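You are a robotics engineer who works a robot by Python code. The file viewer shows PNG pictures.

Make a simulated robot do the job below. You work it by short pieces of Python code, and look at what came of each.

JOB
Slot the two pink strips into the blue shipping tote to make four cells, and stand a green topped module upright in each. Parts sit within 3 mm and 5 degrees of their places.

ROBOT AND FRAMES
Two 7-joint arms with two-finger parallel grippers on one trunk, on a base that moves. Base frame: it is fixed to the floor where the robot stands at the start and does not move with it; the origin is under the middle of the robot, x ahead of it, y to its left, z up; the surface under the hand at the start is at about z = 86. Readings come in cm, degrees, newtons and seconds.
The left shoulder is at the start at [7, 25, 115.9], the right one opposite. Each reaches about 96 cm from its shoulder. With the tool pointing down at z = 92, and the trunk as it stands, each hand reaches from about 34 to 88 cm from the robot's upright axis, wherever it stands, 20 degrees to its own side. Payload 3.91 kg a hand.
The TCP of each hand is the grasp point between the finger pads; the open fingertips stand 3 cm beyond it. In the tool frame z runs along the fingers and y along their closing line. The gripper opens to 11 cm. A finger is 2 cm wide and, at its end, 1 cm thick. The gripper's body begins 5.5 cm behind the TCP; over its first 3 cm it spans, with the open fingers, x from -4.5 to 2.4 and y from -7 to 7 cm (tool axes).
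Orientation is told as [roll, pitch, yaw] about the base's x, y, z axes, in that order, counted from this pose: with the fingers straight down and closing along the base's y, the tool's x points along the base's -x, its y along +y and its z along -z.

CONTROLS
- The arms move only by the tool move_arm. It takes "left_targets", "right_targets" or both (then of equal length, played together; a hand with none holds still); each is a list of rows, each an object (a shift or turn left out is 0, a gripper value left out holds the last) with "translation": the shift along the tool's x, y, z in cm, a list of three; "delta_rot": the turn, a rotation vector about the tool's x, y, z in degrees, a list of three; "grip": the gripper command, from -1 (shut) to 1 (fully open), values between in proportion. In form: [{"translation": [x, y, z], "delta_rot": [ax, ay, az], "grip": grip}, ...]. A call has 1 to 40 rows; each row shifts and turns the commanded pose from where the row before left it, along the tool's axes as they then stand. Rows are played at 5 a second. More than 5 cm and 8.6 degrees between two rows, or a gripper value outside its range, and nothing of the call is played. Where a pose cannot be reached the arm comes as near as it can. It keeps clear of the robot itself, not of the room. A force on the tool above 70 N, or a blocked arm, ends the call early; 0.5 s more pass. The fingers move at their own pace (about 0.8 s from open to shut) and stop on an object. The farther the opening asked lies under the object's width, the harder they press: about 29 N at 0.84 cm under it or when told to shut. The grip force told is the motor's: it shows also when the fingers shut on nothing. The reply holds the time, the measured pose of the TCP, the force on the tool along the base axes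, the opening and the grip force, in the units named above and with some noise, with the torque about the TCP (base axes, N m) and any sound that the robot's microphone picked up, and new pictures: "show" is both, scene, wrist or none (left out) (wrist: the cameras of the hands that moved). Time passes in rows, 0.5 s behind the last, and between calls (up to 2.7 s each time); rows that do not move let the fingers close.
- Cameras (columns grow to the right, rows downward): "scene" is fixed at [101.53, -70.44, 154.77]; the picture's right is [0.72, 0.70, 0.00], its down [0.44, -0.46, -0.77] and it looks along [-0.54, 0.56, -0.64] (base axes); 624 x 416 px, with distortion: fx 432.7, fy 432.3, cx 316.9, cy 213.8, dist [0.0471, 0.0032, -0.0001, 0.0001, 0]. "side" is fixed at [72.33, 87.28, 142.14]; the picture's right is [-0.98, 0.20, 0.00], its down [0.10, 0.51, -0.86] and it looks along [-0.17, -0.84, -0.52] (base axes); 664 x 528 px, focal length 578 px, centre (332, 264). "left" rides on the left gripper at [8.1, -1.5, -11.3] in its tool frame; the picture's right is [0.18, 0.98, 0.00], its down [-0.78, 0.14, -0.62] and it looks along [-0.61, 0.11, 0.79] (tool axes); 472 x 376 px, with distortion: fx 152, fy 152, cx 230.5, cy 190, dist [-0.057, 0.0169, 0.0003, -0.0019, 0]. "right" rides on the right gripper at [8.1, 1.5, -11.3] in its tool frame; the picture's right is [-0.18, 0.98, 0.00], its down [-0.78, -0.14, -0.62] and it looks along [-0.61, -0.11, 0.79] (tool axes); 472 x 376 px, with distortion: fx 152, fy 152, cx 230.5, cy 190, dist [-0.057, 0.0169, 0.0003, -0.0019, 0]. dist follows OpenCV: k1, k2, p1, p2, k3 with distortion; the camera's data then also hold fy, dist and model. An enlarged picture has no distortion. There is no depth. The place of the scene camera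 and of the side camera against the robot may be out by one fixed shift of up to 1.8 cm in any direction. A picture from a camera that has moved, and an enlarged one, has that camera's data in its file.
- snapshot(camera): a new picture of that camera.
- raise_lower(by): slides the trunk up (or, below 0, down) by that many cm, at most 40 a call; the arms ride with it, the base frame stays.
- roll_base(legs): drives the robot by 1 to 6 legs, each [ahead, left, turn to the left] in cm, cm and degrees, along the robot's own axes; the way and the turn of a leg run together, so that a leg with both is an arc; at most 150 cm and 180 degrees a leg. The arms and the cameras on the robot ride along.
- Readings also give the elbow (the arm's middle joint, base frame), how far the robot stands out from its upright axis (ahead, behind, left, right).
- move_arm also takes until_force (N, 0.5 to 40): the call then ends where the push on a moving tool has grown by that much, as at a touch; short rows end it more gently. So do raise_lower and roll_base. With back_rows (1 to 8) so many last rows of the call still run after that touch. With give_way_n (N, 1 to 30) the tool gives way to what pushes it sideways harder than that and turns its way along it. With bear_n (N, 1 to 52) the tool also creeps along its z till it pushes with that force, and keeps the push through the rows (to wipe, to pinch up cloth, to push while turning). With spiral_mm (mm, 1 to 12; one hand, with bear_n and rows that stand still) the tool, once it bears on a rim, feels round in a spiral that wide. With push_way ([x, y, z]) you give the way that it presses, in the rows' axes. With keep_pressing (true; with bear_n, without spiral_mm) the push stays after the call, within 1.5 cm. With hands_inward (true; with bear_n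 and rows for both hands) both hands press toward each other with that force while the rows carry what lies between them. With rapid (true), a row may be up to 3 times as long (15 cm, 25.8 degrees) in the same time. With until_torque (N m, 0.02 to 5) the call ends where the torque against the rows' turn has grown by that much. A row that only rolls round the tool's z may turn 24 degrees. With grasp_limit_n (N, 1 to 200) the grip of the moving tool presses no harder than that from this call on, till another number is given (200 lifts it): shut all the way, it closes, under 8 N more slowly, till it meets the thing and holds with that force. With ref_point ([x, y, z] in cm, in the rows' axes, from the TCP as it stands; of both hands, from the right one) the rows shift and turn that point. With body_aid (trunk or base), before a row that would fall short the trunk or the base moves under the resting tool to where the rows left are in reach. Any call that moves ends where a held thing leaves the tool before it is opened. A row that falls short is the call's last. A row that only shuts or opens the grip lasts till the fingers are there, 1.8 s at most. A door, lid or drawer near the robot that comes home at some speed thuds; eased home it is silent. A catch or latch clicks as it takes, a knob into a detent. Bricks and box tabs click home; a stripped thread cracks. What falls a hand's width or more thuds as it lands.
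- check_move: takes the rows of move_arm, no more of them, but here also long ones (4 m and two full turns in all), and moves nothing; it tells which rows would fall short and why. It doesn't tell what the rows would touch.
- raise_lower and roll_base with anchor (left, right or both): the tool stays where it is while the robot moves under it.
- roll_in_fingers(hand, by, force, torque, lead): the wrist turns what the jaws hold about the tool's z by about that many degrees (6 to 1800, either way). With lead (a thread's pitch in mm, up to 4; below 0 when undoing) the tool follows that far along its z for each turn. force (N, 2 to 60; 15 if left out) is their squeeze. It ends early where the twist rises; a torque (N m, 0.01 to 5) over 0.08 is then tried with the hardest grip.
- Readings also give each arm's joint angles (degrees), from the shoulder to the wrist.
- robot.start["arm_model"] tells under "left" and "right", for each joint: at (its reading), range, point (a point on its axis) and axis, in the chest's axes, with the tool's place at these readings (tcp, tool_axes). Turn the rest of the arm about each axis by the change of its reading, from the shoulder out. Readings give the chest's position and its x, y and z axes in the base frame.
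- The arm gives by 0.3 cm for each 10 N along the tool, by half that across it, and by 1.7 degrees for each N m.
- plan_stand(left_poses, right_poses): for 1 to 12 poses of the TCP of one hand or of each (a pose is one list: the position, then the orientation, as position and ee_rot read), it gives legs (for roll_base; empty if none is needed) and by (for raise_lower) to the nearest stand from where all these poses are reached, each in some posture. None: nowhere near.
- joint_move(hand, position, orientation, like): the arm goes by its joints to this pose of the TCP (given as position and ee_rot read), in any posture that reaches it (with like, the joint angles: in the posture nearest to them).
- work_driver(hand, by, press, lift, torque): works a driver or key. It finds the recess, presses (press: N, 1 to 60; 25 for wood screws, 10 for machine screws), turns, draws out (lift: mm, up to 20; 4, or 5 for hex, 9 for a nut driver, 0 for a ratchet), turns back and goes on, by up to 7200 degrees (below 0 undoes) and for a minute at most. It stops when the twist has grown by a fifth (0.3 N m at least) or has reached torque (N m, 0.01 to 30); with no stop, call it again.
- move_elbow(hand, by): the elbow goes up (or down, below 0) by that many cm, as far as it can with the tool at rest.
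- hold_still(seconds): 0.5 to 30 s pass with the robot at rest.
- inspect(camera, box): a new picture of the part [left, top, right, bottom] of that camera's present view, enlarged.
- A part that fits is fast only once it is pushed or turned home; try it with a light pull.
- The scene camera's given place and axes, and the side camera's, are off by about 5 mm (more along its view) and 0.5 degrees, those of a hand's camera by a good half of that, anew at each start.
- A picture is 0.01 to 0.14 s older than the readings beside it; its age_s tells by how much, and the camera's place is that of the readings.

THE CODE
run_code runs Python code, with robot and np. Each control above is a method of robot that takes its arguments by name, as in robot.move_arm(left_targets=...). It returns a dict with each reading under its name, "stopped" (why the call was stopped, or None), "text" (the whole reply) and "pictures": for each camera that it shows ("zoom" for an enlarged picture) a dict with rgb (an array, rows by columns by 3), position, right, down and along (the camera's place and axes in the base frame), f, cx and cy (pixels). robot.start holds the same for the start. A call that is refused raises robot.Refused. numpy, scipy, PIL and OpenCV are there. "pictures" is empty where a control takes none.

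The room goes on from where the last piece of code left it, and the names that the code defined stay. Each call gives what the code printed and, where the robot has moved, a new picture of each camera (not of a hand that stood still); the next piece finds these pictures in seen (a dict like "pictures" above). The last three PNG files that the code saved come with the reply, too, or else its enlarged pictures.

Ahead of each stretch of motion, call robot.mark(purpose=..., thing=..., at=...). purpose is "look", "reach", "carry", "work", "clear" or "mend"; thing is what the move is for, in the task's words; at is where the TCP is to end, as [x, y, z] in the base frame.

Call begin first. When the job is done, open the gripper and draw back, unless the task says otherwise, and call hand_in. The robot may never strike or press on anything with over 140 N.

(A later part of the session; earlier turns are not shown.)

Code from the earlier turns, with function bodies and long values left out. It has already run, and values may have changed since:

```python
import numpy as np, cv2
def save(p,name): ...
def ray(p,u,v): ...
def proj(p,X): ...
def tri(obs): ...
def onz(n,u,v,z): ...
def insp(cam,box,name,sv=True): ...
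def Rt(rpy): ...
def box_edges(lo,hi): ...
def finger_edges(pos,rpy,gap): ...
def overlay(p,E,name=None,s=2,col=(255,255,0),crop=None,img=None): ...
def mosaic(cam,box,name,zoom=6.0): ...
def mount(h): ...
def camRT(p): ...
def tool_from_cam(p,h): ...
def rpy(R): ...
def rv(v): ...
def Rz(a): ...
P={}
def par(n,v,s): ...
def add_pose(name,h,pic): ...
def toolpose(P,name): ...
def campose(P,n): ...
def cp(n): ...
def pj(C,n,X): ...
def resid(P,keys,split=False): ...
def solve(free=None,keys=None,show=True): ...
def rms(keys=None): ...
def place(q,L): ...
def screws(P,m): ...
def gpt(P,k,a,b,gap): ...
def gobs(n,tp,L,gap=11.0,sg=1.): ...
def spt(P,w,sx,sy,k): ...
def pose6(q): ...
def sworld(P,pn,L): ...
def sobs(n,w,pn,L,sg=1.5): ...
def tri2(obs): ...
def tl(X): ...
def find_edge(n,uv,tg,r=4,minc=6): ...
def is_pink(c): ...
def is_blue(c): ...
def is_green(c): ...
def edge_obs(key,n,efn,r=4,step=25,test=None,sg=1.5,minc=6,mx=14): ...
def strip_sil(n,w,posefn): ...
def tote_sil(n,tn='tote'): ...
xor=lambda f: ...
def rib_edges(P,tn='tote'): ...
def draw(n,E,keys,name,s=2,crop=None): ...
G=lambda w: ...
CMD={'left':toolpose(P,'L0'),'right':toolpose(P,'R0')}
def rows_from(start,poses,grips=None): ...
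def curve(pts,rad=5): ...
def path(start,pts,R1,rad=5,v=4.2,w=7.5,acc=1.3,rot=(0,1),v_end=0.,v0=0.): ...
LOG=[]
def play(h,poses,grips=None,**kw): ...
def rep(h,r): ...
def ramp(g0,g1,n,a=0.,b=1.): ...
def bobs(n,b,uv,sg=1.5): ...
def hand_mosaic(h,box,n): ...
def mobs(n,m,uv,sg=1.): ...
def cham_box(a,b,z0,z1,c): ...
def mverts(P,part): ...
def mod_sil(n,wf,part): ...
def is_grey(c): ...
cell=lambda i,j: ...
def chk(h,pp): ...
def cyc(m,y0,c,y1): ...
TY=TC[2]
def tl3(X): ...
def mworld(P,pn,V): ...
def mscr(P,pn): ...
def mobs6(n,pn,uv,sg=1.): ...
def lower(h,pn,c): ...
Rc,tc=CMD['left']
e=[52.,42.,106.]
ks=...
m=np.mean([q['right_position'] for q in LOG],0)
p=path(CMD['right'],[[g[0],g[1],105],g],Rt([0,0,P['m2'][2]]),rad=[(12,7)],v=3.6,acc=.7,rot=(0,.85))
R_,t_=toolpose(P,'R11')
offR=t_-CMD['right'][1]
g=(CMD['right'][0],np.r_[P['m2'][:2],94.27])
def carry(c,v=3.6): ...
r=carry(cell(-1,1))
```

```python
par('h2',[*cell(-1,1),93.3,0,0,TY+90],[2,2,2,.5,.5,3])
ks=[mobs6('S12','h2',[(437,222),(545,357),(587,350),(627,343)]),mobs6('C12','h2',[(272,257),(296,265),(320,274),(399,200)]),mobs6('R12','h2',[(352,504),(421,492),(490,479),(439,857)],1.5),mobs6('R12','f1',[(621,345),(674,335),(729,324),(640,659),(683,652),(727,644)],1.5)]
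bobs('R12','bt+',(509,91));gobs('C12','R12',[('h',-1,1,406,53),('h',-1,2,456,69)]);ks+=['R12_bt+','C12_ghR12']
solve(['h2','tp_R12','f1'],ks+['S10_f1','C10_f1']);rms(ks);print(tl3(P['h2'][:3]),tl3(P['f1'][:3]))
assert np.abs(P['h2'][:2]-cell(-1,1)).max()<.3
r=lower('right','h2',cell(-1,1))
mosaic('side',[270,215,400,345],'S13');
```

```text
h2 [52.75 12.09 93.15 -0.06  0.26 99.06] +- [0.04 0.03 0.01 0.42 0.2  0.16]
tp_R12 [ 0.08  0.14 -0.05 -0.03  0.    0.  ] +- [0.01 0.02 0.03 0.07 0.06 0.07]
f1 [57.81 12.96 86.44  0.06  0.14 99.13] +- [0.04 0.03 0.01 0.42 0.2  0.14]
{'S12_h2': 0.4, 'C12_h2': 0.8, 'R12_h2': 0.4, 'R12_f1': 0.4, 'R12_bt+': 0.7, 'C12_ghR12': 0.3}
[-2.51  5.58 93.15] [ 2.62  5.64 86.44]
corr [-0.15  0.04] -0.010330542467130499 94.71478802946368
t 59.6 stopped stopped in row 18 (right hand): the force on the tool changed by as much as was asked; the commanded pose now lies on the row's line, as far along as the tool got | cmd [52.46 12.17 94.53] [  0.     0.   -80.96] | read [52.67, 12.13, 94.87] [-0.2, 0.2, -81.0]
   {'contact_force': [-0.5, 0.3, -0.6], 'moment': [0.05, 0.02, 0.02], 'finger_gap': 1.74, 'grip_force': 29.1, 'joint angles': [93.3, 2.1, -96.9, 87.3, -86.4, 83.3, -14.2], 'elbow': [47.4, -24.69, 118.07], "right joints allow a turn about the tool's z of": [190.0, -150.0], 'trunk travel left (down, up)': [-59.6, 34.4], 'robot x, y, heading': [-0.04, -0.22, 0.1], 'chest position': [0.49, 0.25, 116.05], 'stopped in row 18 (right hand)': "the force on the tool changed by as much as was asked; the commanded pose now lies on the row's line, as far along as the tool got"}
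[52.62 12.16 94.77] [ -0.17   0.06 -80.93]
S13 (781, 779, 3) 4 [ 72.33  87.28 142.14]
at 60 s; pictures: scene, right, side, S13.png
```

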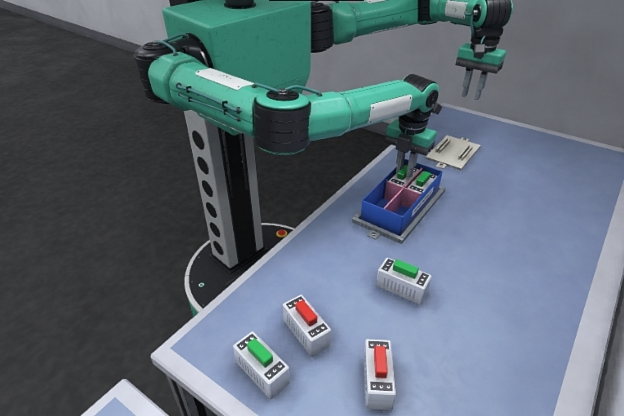

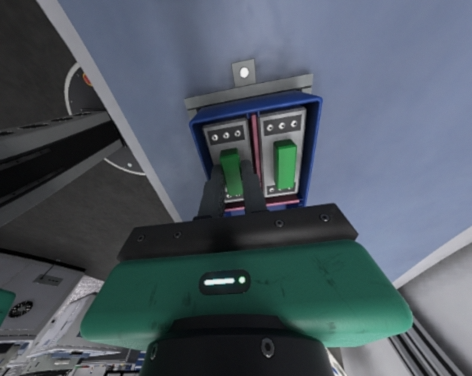

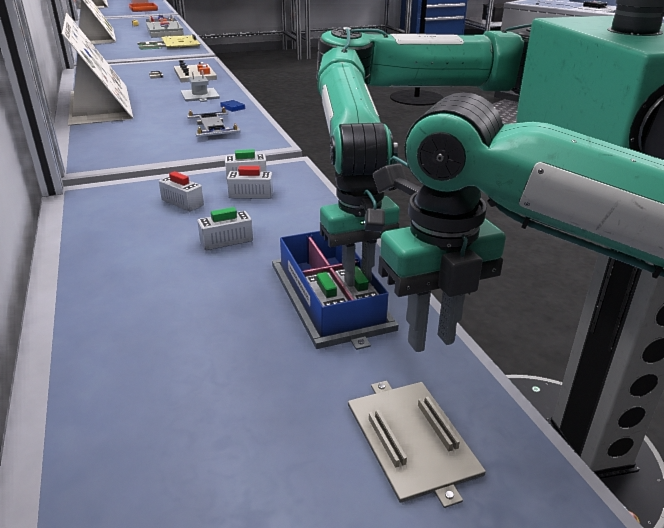

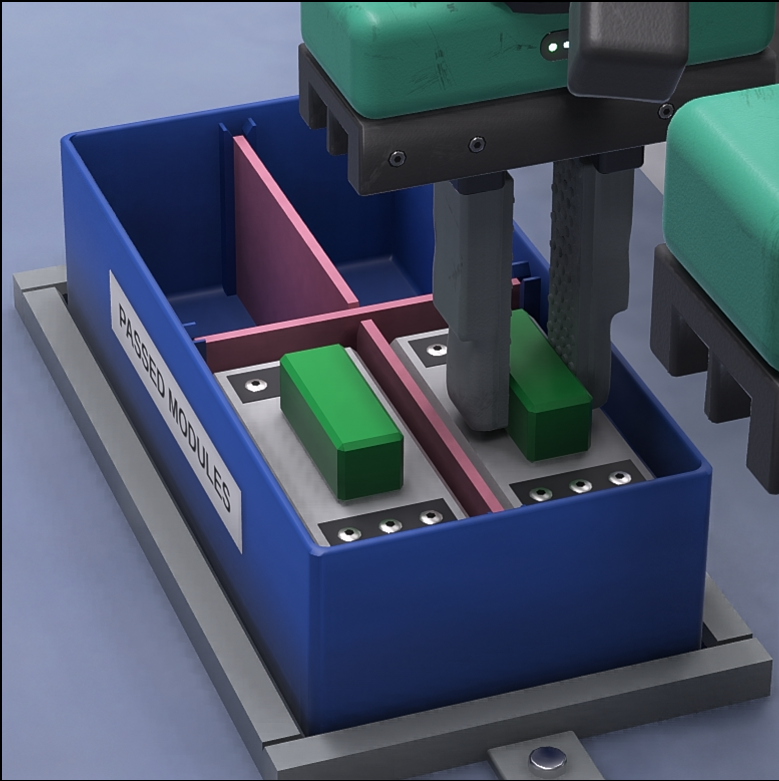

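```python
def release_reach(m,yaw,zc):
    Rc,tc=CMD['right'];CMD['right']=(Rc,np.r_[tc[:2],zc]);Rc,tc=CMD['right']
    robot.mark(purpose='clear',thing='green topped module',at=[float(v) for v in tc])
    play('right',[CMD['right']],[G(2.45)])
    g=np.r_[P[m][:2],94.25]
    robot.mark(purpose='reach',thing='green topped module',at=[float(v) for v in g])
    p=path(CMD['right'],[[tc[0],tc[1],101],[g[0],g[1],101],g],Rt([0,0,yaw]),rad=[(3.8,6),(6,4)],v=3.8,acc=.75,rot=(.12,.9))
    r=play('right',p,ramp(G(2.45),G(3.8),len(p),.3,.5),show='wrist')
    R_,t_=tool_from_cam(r['pictures']['right'],'right');print(len(p),t_,rpy(R_));return r
CMD['right']=(CMD['right'][0],CMD['right'][1]+[.08,0,0])
r=release_reach('m3',P['m3'][2],94.73)
hand_mosaic('right',[165,85,300,235],'R14');
```

```text
t 60.2 stopped None | cmd [52.54 12.17 94.73] [  0.     0.   -80.96] | read [52.63, 12.09, 94.87] [-0.3, 0.1, -81.0]
   {'contact_force': [0.3, 0.1, -1.0], 'mean force': [-0.41, -0.04, -0.1], 'moment': [-0.01, 0.0, 0.01], 'finger_gap': 2.45, 'grip_force': 0.0, 'joint angles': [93.3, 2.2, -96.9, 87.4, -86.3, 83.3, -14.2], 'elbow': [47.4, -24.69, 118.07], "right joints allow a turn about the tool's z of": [190.0, -150.0], 'trunk travel left (down, up)': [-59.6, 34.4], 'robot x, y, heading': [-0.04, -0.22, 0.1], 'chest position': [0.49, 0.25, 116.05]}
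t 64.9 stopped None | cmd [ 72.65 -15.72  94.25] [ 0.    0.   12.88] | read [72.76, -15.91, 94.36] [0.0, 0.2, 12.8]
   {'contact_force': [0.4, 0.6, 0.0], 'moment': [-0.03, 0.02, 0.01], 'finger_gap': 3.81, 'grip_force': 0.1, 'joint angles': [89.3, 24.7, -92.7, 68.3, -89.5, 87.0, -149.3], 'elbow': [43.86, -39.85, 116.02], "right joints allow a turn about the tool's z of": [320.0, -20.0], 'trunk travel left (down, up)': [-59.6, 34.4], 'robot x, y, heading': [-0.04, -0.22, 0.1], 'chest position': [0.51, 0.09, 116.15]}
20 [ 72.7  -15.76  94.3 ] [-0.1   0.22 12.93]
R14 (927, 847, 3) 6 [ 64.51 -16.11 105.63]
at 65 s; pictures: scene, right, side, R14.png
```

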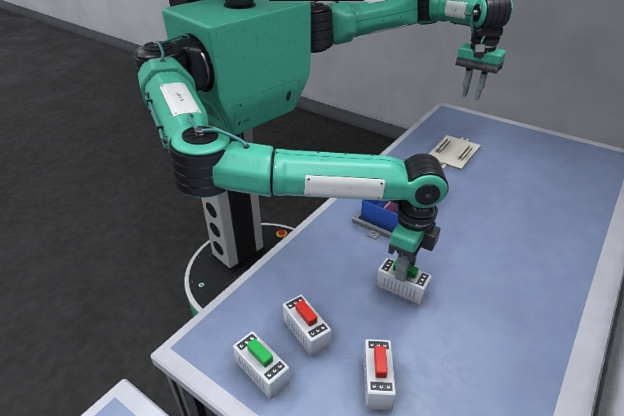

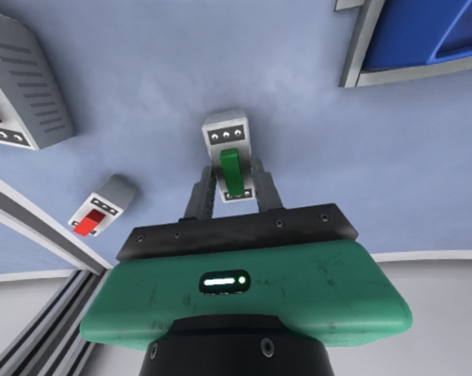

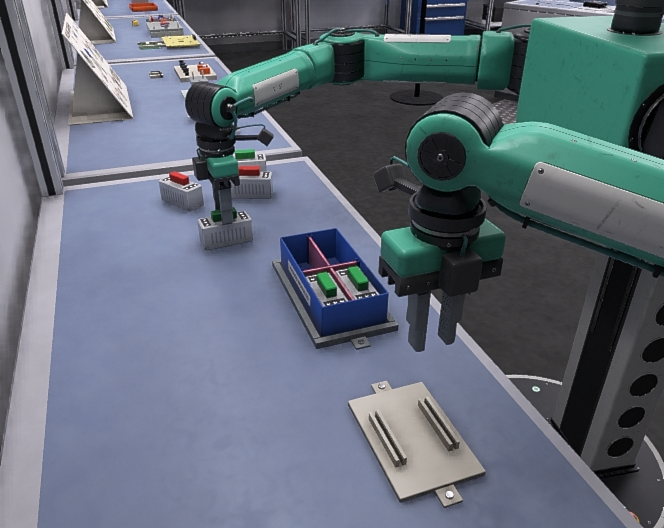

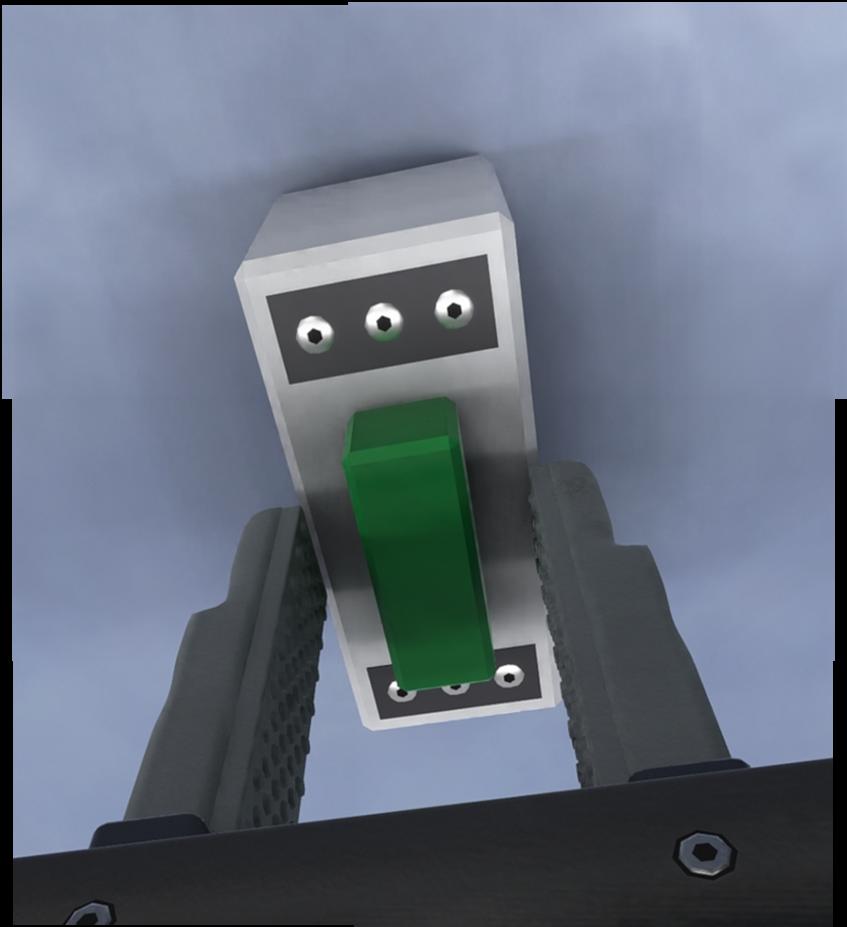

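```python
r=play('right',[CMD['right']],[-1])
assert 1.3<r['right_finger_gap']<2.0
r=carry(cell(1,-1)-[.05,0],v=3.4)
hand_mosaic('right',[150,20,310,235],'R15')
mosaic('side',[265,180,400,345],'S15')
mosaic('scene',[352,135,460,245],'C15');
```

```text
t 65.6 stopped None | cmd [ 72.65 -15.72  94.25] [ 0.    0.   12.88] | read [72.78, -15.89, 94.37] [-0.1, 0.3, 12.8]
   {'contact_force': [0.1, -0.4, -0.1], 'mean force': [-0.11, 0.31, 0.23], 'moment': [0.02, 0.0, 0.03], 'finger_gap': 1.76, 'grip_force': 29.5, 'joint angles': [89.3, 24.7, -92.8, 68.2, -89.4, 87.0, -149.4], 'elbow': [43.86, -39.85, 116.02], "right joints allow a turn about the tool's z of": [320.0, -20.0], 'trunk travel left (down, up)': [-59.6, 34.4], 'robot x, y, heading': [-0.04, -0.22, 0.1], 'chest position': [0.52, 0.1, 116.15]}
t 70.0 stopped None | cmd [ 59.56   1.83 101.5 ] [  0.     0.   -80.95] | read [59.55, 1.92, 101.61] [-0.1, 0.2, -80.7]
   {'contact_force': [0.0, -0.4, -1.6], 'moment': [-0.02, 0.02, -0.03], 'finger_gap': 1.76, 'grip_force': 29.2, 'joint angles': [97.7, 14.3, -93.4, 86.8, -82.5, 88.8, -27.1], 'elbow': [45.72, -33.02, 121.2], "right joints allow a turn about the tool's z of": [200.0, -140.0], 'trunk travel left (down, up)': [-59.6, 34.4], 'robot x, y, heading': [-0.04, -0.22, 0.1], 'chest position': [0.56, 0.03, 116.12]}
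20 [ 59.5    1.84 101.53] [ -0.27   0.15 -80.65]
R15 (1351, 1029, 3) 12 [ 59.69  10.05 112.84]
S15 (991, 809, 3) 6 [ 72.33  87.28 142.14]
C15 (659, 648, 3) 4 [101.53 -70.44 154.77]
at 70 s; pictures: scene, right, side, R15.png, S15.png, C15.png
```

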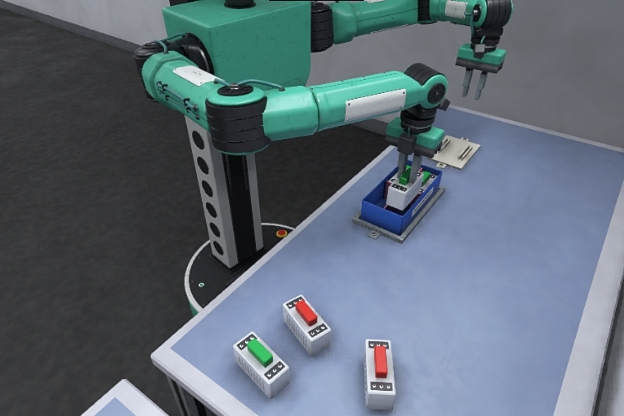

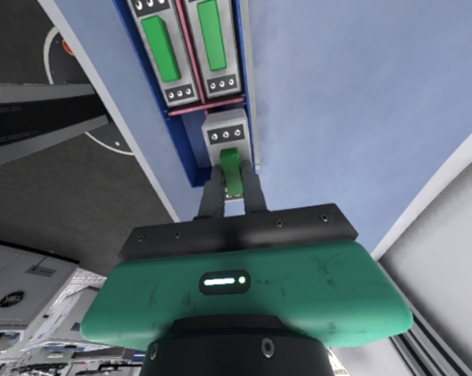

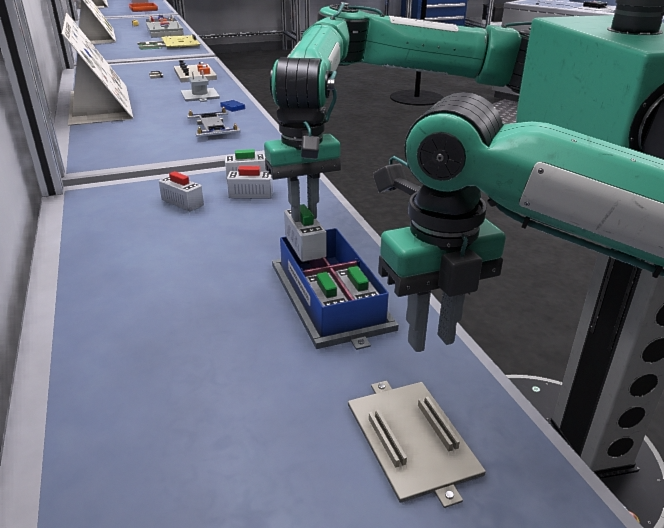

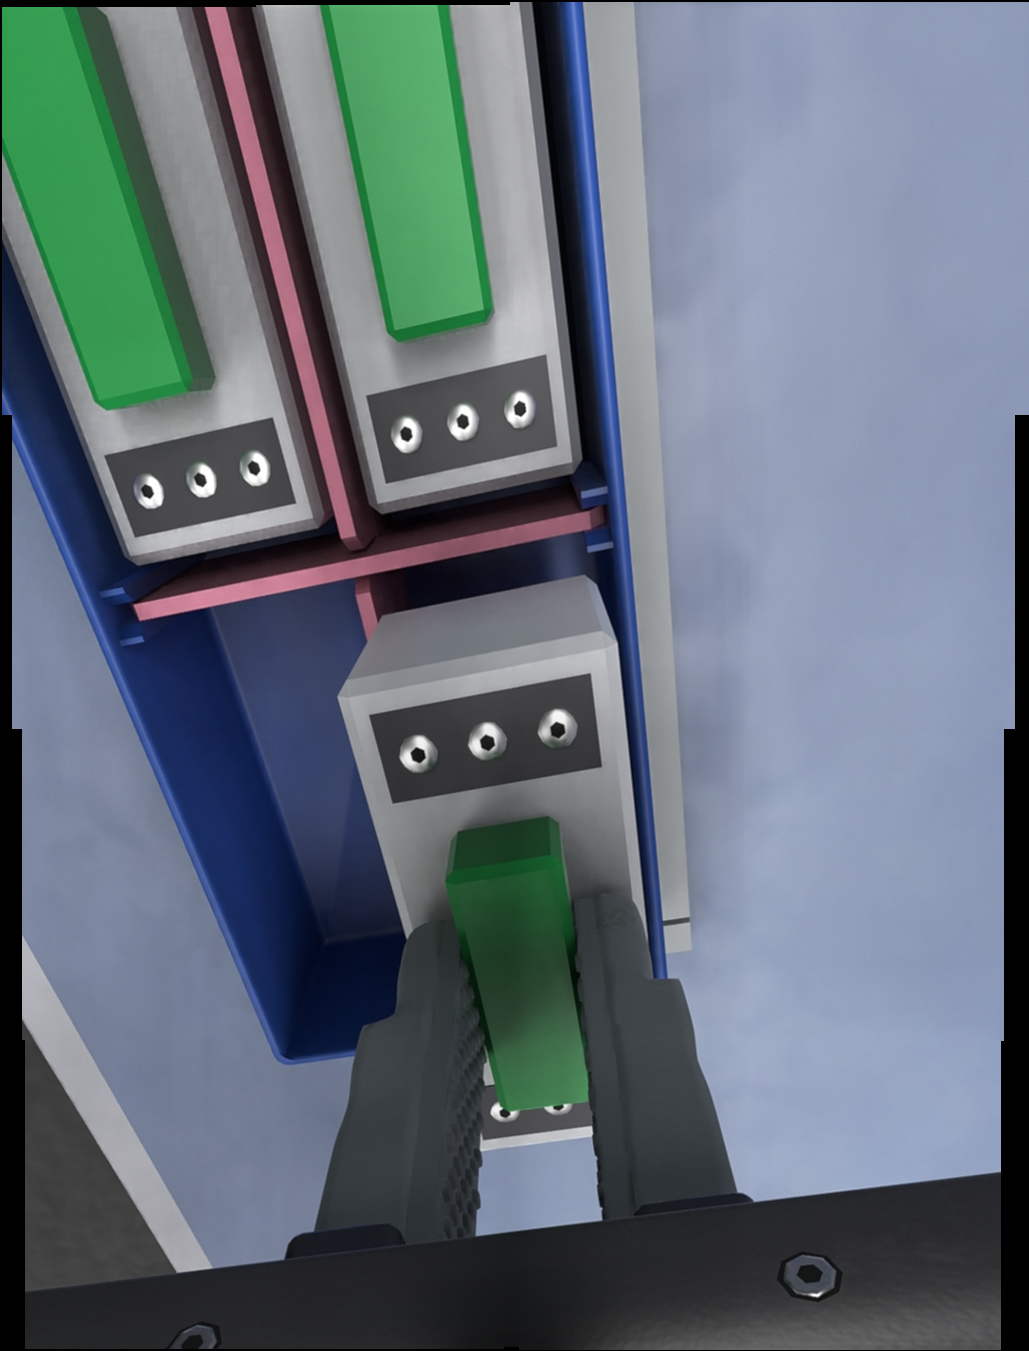

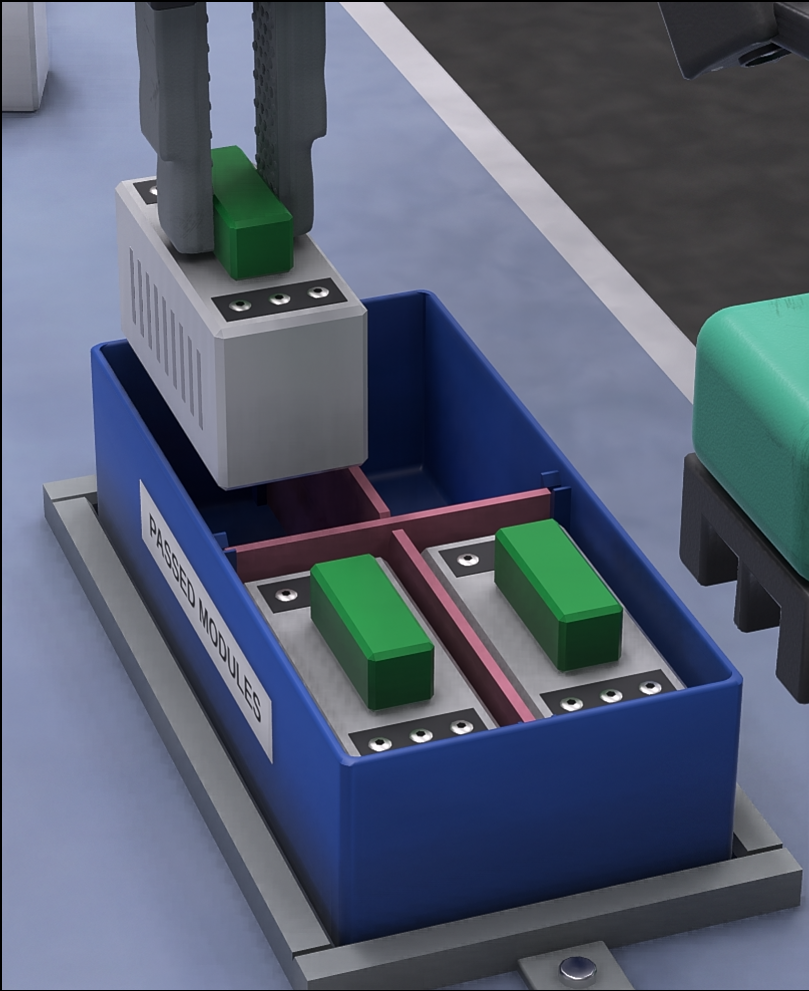

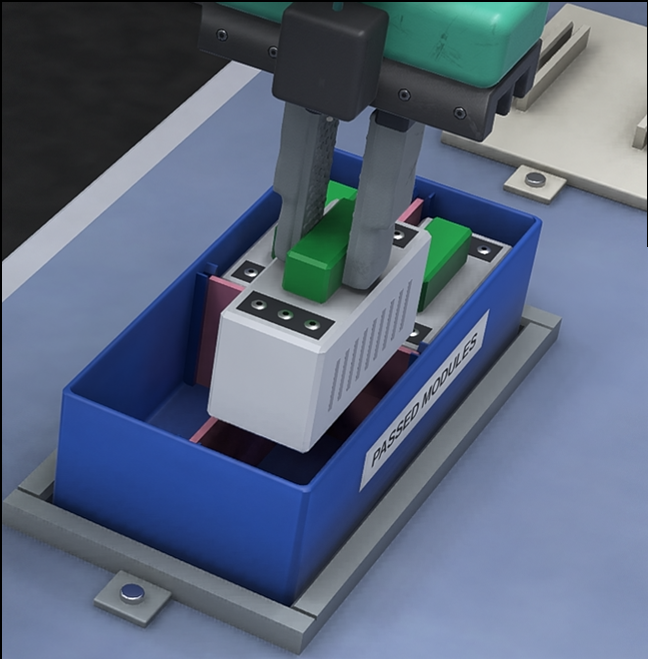

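```python
par('h3',[*cell(1,-1),93.3,0,0,TY+90],[2,2,2,.5,.5,3]);par('f2',[*cell(-1,1),86.4,0,0,TY+90],[2,2,2,.5,.5,3])
ks=[mobs6('S15','h3',[(240,304),(280,297),(319,291)]),mobs6('C15','h3',[(259,303),(285,314),(312,324),(398,235)]),mobs6('R15','h3',[(418,755),(487,743),(558,730),(505,1112)],1.5),
mobs6('R15','f1',[(406,434),(463,422),(520,409)],1.5),mobs6('R15','f2',[(147,492),(200,480),(254,468)],1.5),mobs6('S15','f2',[(467,559),(571,703),(611,694),(650,686)]),mobs6('C15','f2',[(250,271)])]
gobs('C15','R15',[('h',-1,-2,223,35),('h',-1,1,404,94),('h',-1,2,460,113)]);ks+=['C15_ghR15']
solve(['h3','tp_R15','f2'],ks);rms(ks);print(tl3(P['h3'][:3]),tl3(P['f2'][:3]))
assert np.abs(P['h3'][:2]-cell(1,-1)).max()<.3
r=lower('right','h3',cell(1,-1))
mosaic('scene',[352,145,456,240],'C16');
```

```text
h3 [59.5   1.9  93.35  0.12  0.23 99.2 ] +- [0.04 0.04 0.02 0.43 0.25 0.17]
tp_R15 [ 0.04  0.07  0.08 -0.03 -0.07 -0.04] +- [0.01 0.01 0.03 0.07 0.06 0.07]
f2 [52.63 12.14 86.44  0.14 -0.04 98.88] +- [0.04 0.03 0.02 0.44 0.24 0.2 ]
{'S15_h3': 0.7, 'C15_h3': 0.8, 'R15_h3': 0.4, 'R15_f1': 0.4, 'R15_f2': 0.4, 'S15_f2': 0.5, 'C15_f2': 0.3, 'C15_ghR15': 0.6}
[ 2.55 -5.55 93.35] [-2.63  5.65 86.44]
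corr [ 0.11 -0.07] -0.15053337383568532 94.51037571640819
t 73.8 stopped None | cmd [59.68  1.75 94.33] [  0.    0.  -81.1] | read [59.59, 1.49, 94.68] [-0.1, 0.3, -81.2]
   {'contact_force': [0.7, 0.5, 4.8], 'moment': [0.1, -0.08, -0.06], 'finger_gap': 1.76, 'grip_force': 28.6, 'joint angles': [93.1, 14.4, -97.3, 87.0, -86.6, 83.3, -26.5], 'elbow': [46.34, -33.04, 117.79], "right joints allow a turn about the tool's z of": [200.0, -140.0], 'trunk travel left (down, up)': [-59.6, 34.4], 'robot x, y, heading': [-0.04, -0.22, 0.1], 'chest position': [0.37, 0.2, 116.02]}
[59.71  1.71 94.68] [ -0.1    0.41 -81.29]
C16 (570, 624, 3) 2 [101.53 -70.44 154.77]
at 74 s; pictures: scene, right, side, C16.png
```

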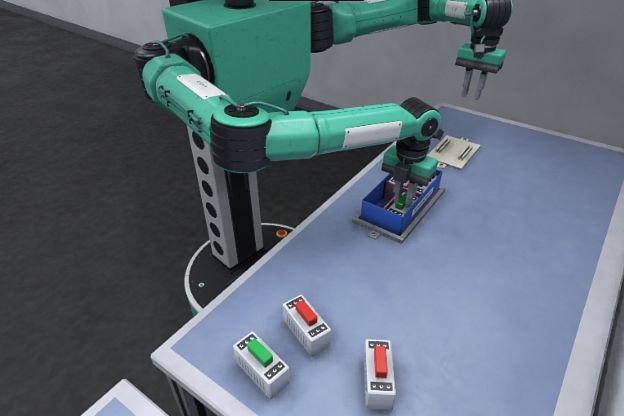

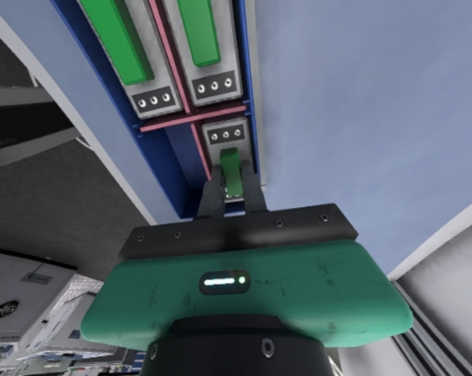

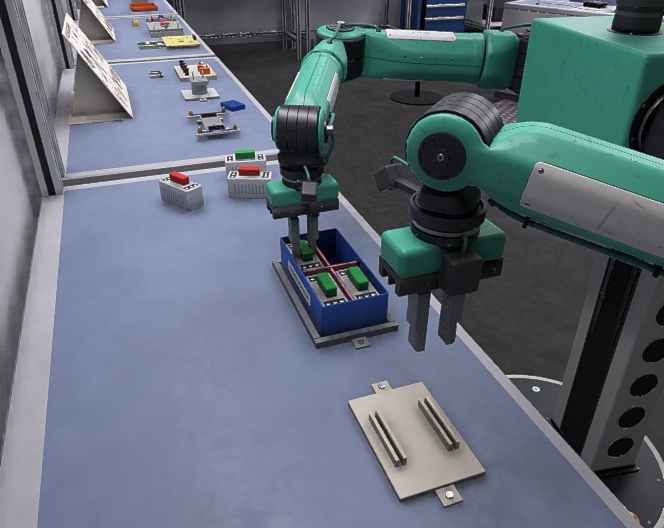

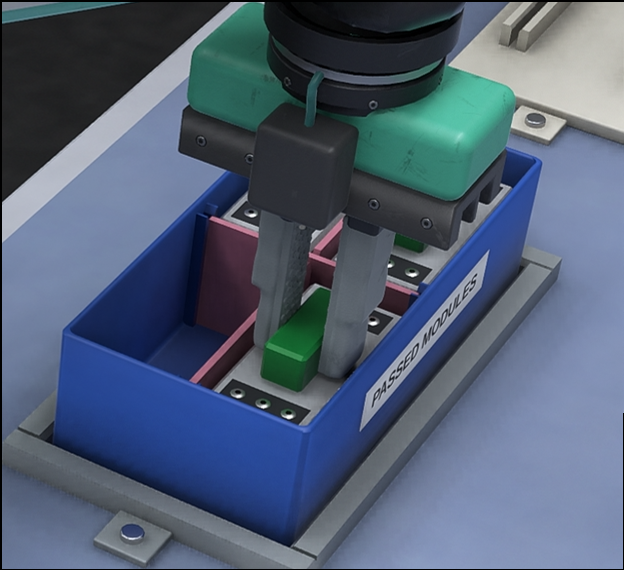

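```python
Rc,tc=CMD['right'];up=(Rc,tc+[0,0,.25])
g=np.r_[P['m4'][:2],94.25]
p=path(up,[[tc[0],tc[1],101.5],[g[0],g[1],101.5],g],Rt([0,0,P['m4'][2]]),rad=[(4.2,7),(7,4.5)],v=4.2,acc=.75,rot=(.1,.9))
ck=robot.check_move(right_targets=rows_from(CMD['right'],[up]+p))['text'];print(ck);assert ck=='every row is in reach'
robot.mark(purpose='clear',thing='green topped module',at=[float(v) for v in up[1]])
play('right',[up,up],[G(2.45)]*2)
robot.mark(purpose='reach',thing='green topped module',at=[float(v) for v in g])
r=play('right',p,ramp(G(2.45),G(3.8),len(p),.3,.5),show='wrist')
R_,t_=tool_from_cam(r['pictures']['right'],'right');print(len(p),t_,rpy(R_))
hand_mosaic('right',[165,85,300,235],'R17');
```

```text
every row is in reach
t 74.4 stopped None | cmd [59.68  1.75 94.58] [  0.    0.  -81.1] | read [59.71, 1.63, 94.83] [0.2, 0.0, -81.4]
   {'contact_force': [0.0, 0.1, -0.7], 'moment': [-0.02, -0.01, 0.01], 'finger_gap': 2.42, 'grip_force': 0.0, 'joint angles': [93.3, 14.3, -97.4, 87.2, -86.9, 83.4, -26.2], 'elbow': [46.08, -32.92, 117.88], "right joints allow a turn about the tool's z of": [200.0, -140.0], 'trunk travel left (down, up)': [-59.6, 34.4], 'robot x, y, heading': [-0.04, -0.22, 0.1], 'chest position': [0.4, 0.21, 116.0]}
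t 79.3 stopped None | cmd [ 66.48 -48.06  94.25] [ 0.    0.   -1.62] | read [66.58, -48.18, 94.2] [-0.1, 0.1, -1.8]
   {'contact_force': [-0.1, 0.5, -0.1], 'moment': [-0.02, -0.02, 0.0], 'finger_gap': 3.63, 'grip_force': 0.0, 'joint angles': [90.9, 57.1, -95.2, 75.0, -88.6, 85.7, -160.4], 'elbow': [30.43, -57.51, 116.63], "right joints allow a turn about the tool's z of": [330.0, -10.0], 'trunk travel left (down, up)': [-59.6, 34.4], 'robot x, y, heading': [-0.04, -0.22, 0.1], 'chest position': [0.28, 0.01, 116.02]}
21 [ 66.47 -48.2   94.19] [-0.2   0.15 -1.84]
R17 (927, 847, 3) 6 [ 58.45 -46.43 105.51]
at 79 s; pictures: scene, right, side, R17.png
```

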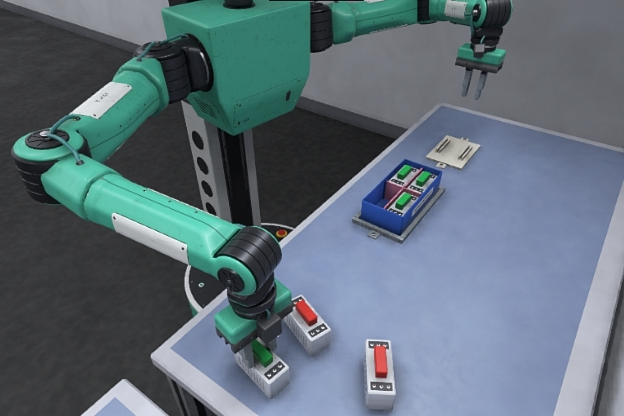

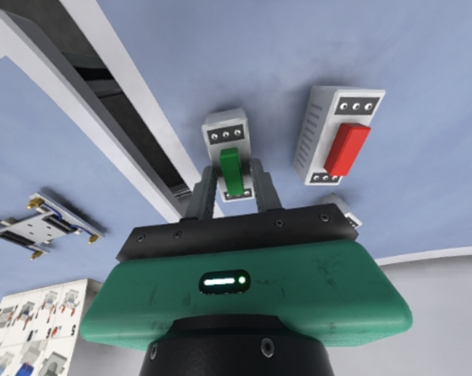

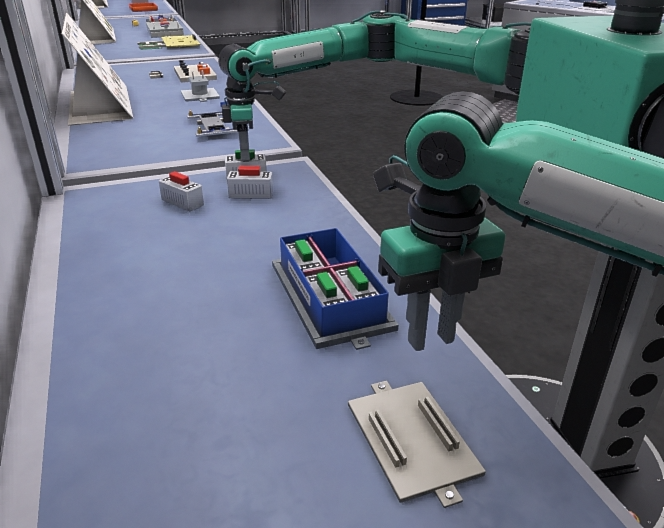

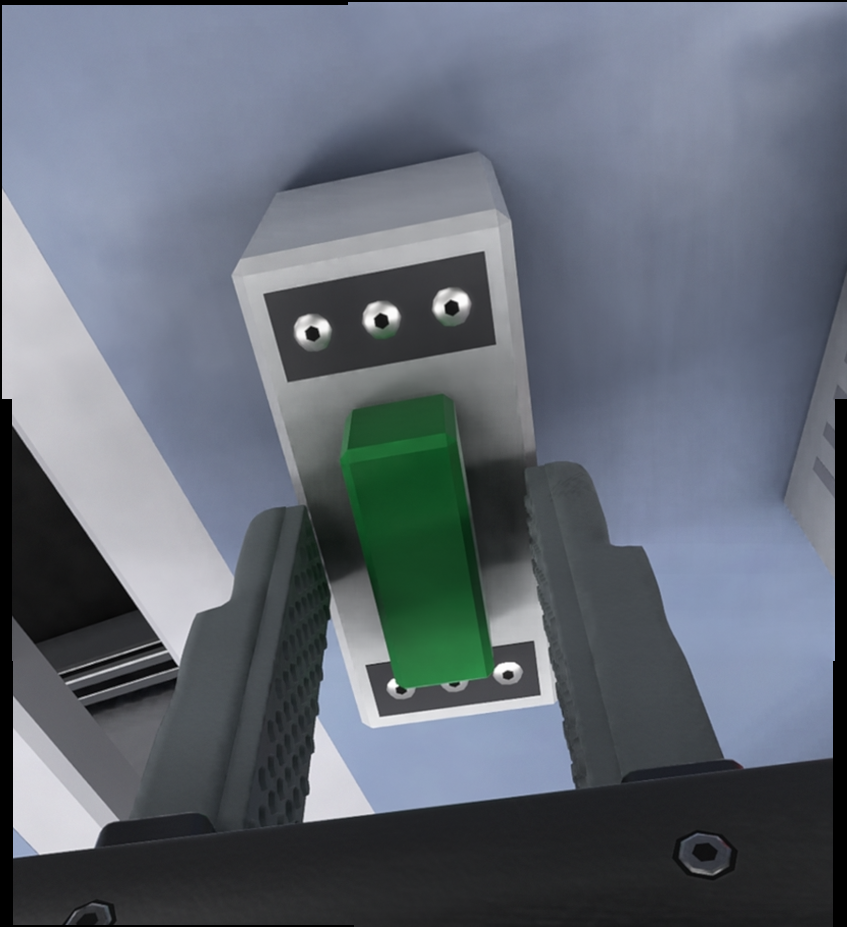

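```python
r=play('right',[CMD['right']],[-1])
assert 1.3<r['right_finger_gap']<2.0
r=carry(cell(-1,-1),v=4.0)
hand_mosaic('right',[160,30,330,235],'R18')
mosaic('side',[265,180,400,345],'S18')
mosaic('scene',[352,130,460,245],'C18');
```

```text
t 79.8 stopped None | cmd [ 66.48 -48.06  94.25] [ 0.    0.   -1.62] | read [66.62, -48.21, 94.22] [-0.2, 0.2, -1.9]
   {'contact_force': [-1.3, -1.1, 0.6], 'mean force': [-0.5, -0.54, 0.22], 'moment': [0.0, -0.07, 0.01], 'finger_gap': 1.72, 'grip_force': 28.9, 'joint angles': [90.9, 57.1, -95.2, 74.9, -88.6, 85.7, -160.4], 'elbow': [30.43, -57.51, 116.63], "right joints allow a turn about the tool's z of": [330.0, -10.0], 'trunk travel left (down, up)': [-59.6, 34.4], 'robot x, y, heading': [-0.04, -0.22, 0.1], 'chest position': [0.27, -0.0, 116.02]}
t 84.3 stopped None | cmd [ 54.38   0.99 101.5 ] [  0.     0.   -80.95] | read [54.41, 0.91, 101.65] [0.1, 0.0, -81.2]
   {'contact_force': [-0.5, 0.0, -1.9], 'moment': [0.02, 0.02, -0.02], 'finger_gap': 1.72, 'grip_force': 28.9, 'joint angles': [99.7, 17.6, -94.8, 97.6, -81.4, 86.9, -19.5], 'elbow': [45.15, -35.17, 122.24], "right joints allow a turn about the tool's z of": [220.0, -150.0], 'trunk travel left (down, up)': [-59.6, 34.4], 'robot x, y, heading': [-0.04, -0.22, 0.1], 'chest position': [0.4, 0.15, 116.14]}
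21 [ 54.42   0.87 101.58] [  0.07   0.04 -81.17]
R18 (1292, 1091, 3) 12 [ 54.62   9.09 112.89]
S18 (991, 809, 3) 6 [ 72.33  87.28 142.14]
C18 (689, 648, 3) 4 [101.53 -70.44 154.77]
at 84 s; pictures: scene, right, side, R18.png, S18.png, C18.png
```

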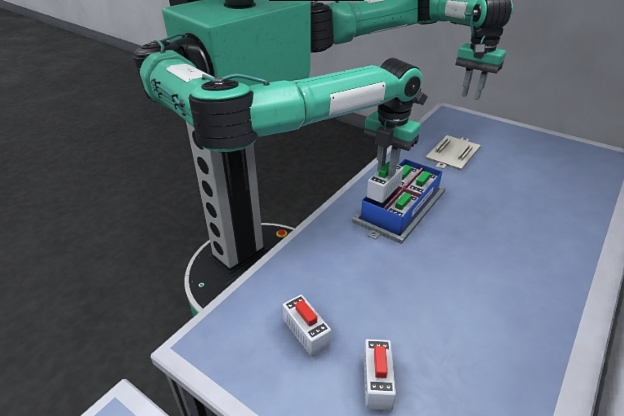

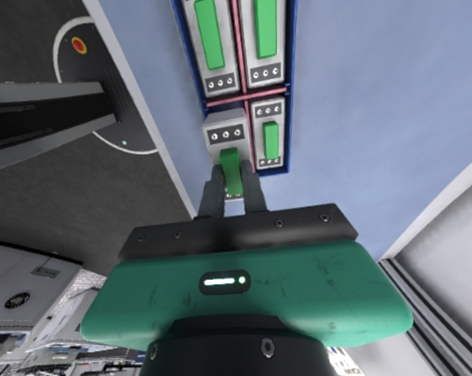

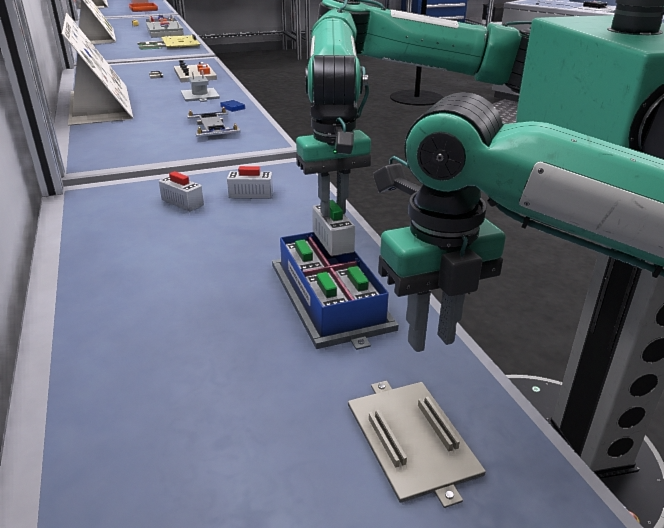

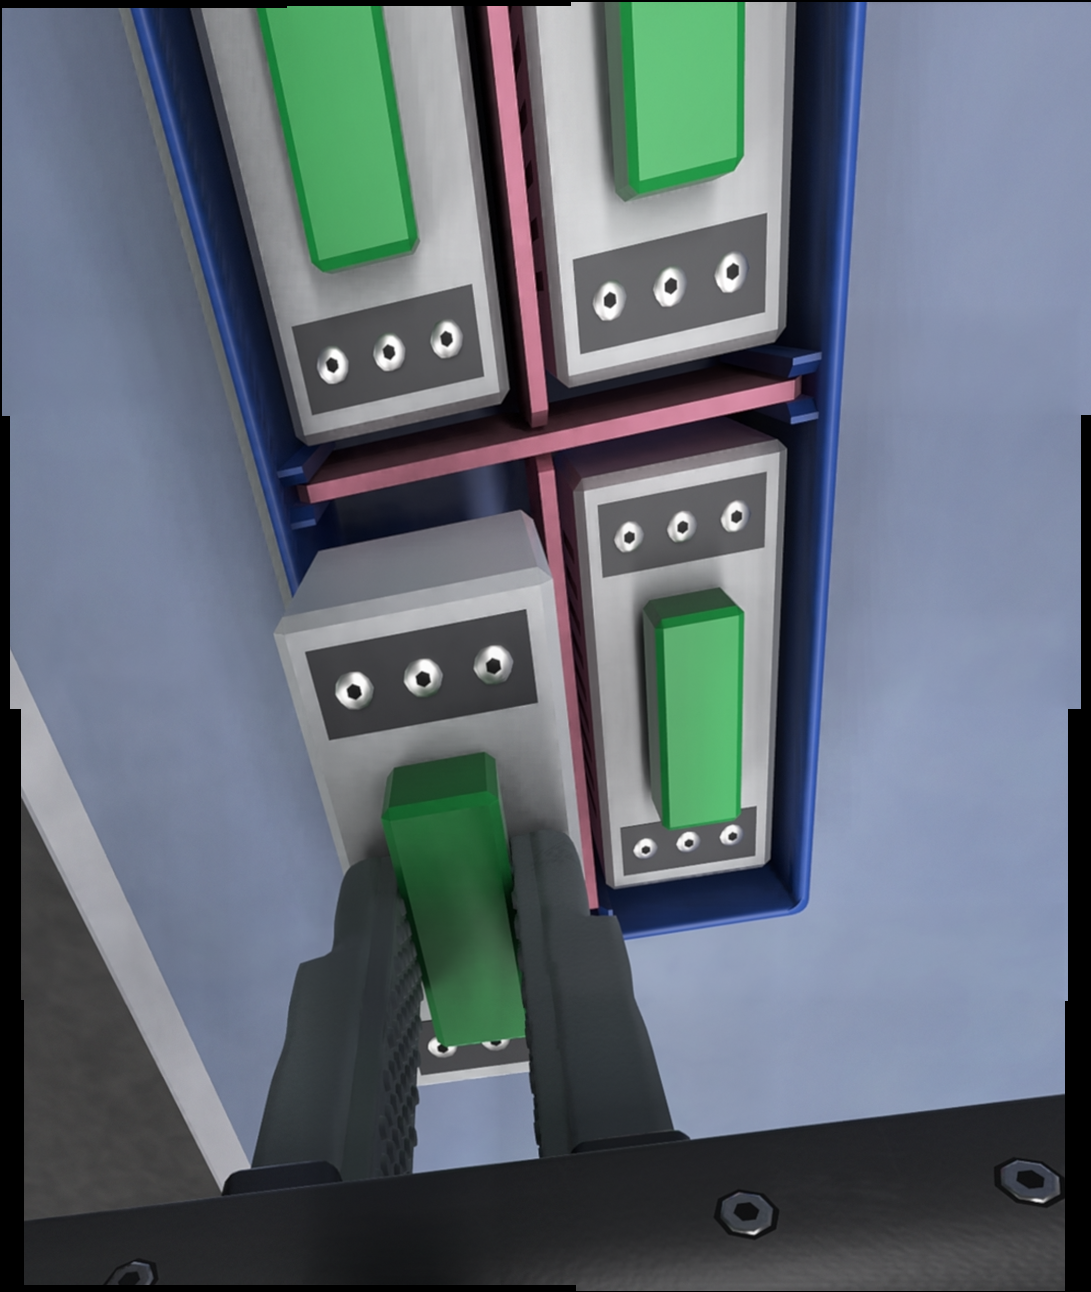

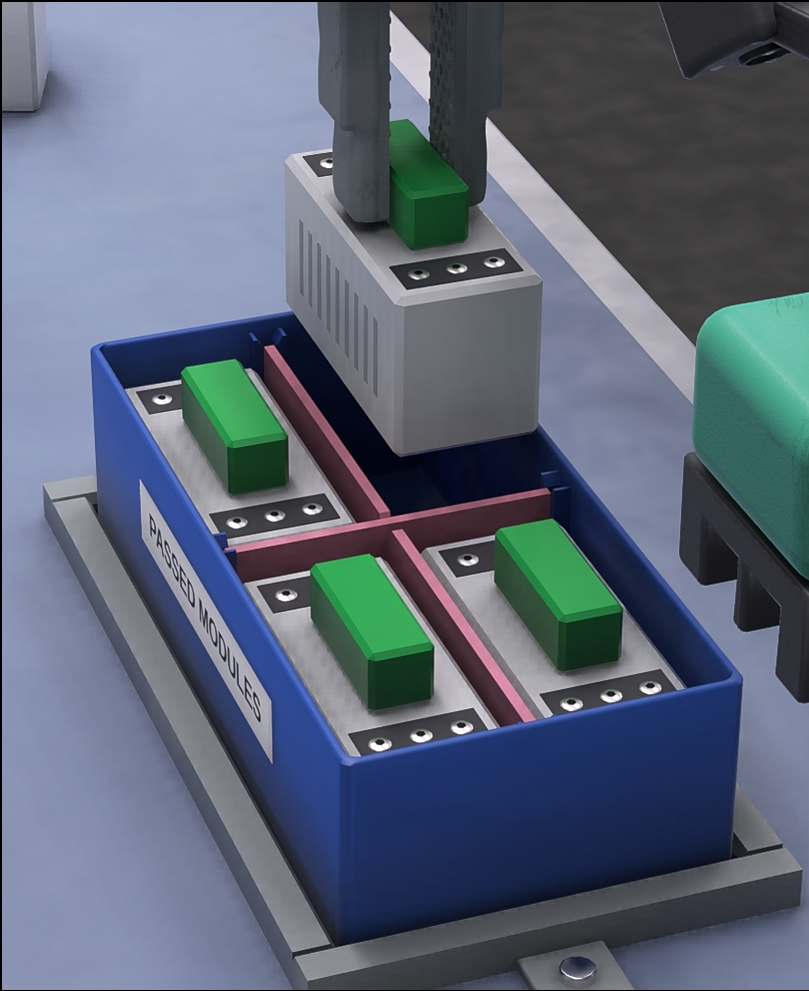

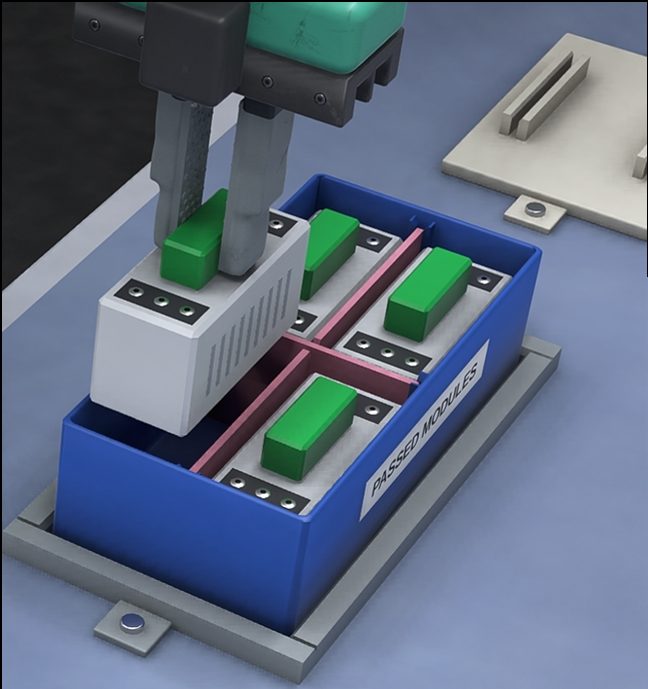

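```python
par('h4',[*cell(-1,-1),93.3,0,0,TY+90],[2,2,2,.5,.5,3]);par('f3',[*cell(1,-1),86.4,0,0,TY+90],[2,2,2,.5,.5,3])
ks=[mobs6('S18','h4',[(419,273),(457,267),(495,260)]),mobs6('C18','h4',[(136,290),(161,300),(187,310),(276,223)]),mobs6('R18','h4',[(354,692),(423,679),(493,666),(442,1047)],1.5),
mobs6('R18','f1',[(610,300),(671,286),(733,271)],1.5),mobs6('R18','f2',[(332,365),(389,352),(446,339)],1.5),mobs6('R18','f3',[(629,537),(682,527),(736,516),(646,849),(689,843),(732,836)],1.5),mobs6('S18','f3',[(162,398),(237,521),(275,514),(312,507)]),mobs6('C18','f3',[(238,482),(263,492),(288,502),(372,409)])]
gobs('C18','R18',[('h',-1,-2,94,24),('h',-1,1,267,81),('h',-1,2,320,99)]);ks+=['C18_ghR18']
solve(['h4','tp_R18','f3'],ks);rms(ks);print(tl3(P['h4'][:3]),tl3(P['f3'][:3]))
assert np.abs(P['h4'][:2]-cell(-1,-1)).max()<.3
r=lower('right','h4',cell(-1,-1))
mosaic('scene',[352,145,456,240],'C19');mosaic('side',[270,215,400,345],'S19');
```

```text
h4 [54.43  0.98 93.31  0.09  0.05 99.05] +- [0.04 0.03 0.01 0.43 0.24 0.18]
tp_R18 [ 0.02  0.09  0.03 -0.02 -0.02  0.  ] +- [0.01 0.01 0.02 0.06 0.06 0.06]
f3 [59.67  1.74 86.45 -0.02 -0.02 98.72] +- [0.04 0.03 0.01 0.43 0.2  0.15]
{'S18_h4': 0.4, 'C18_h4': 0.3, 'R18_h4': 0.4, 'R18_f1': 0.2, 'R18_f2': 0.2, 'R18_f3': 0.4, 'S18_f3': 0.2, 'C18_f3': 0.4, 'C18_ghR18': 0.2}
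[-2.61 -5.66 93.31] [ 2.69 -5.74 86.45]
corr [-0.05  0.02] 0.0004586991617259173 94.55128664427659
t 88.1 stopped None | cmd [54.33  1.01 94.37] [  0.     0.   -80.95] | read [54.4, 0.98, 94.63] [0.1, 0.1, -81.1]
   {'contact_force': [0.9, 1.0, 5.4], 'moment': [-0.03, -0.03, 0.03], 'finger_gap': 1.72, 'grip_force': 29.0, 'joint angles': [94.3, 17.4, -98.4, 97.9, -87.2, 82.2, -18.8], 'elbow': [45.77, -34.82, 118.81], "right joints allow a turn about the tool's z of": [190.0, -150.0], 'trunk travel left (down, up)': [-59.6, 34.4], 'robot x, y, heading': [-0.04, -0.22, 0.1], 'chest position': [0.36, 0.15, 116.16]}
[54.4   0.81 94.79] [  0.1    0.03 -81.04]
C19 (570, 624, 3) 2 [101.53 -70.44 154.77]
S19 (781, 779, 3) 4 [ 72.33  87.28 142.14]
at 88 s; pictures: scene, right, side, C19.png, S19.png
```

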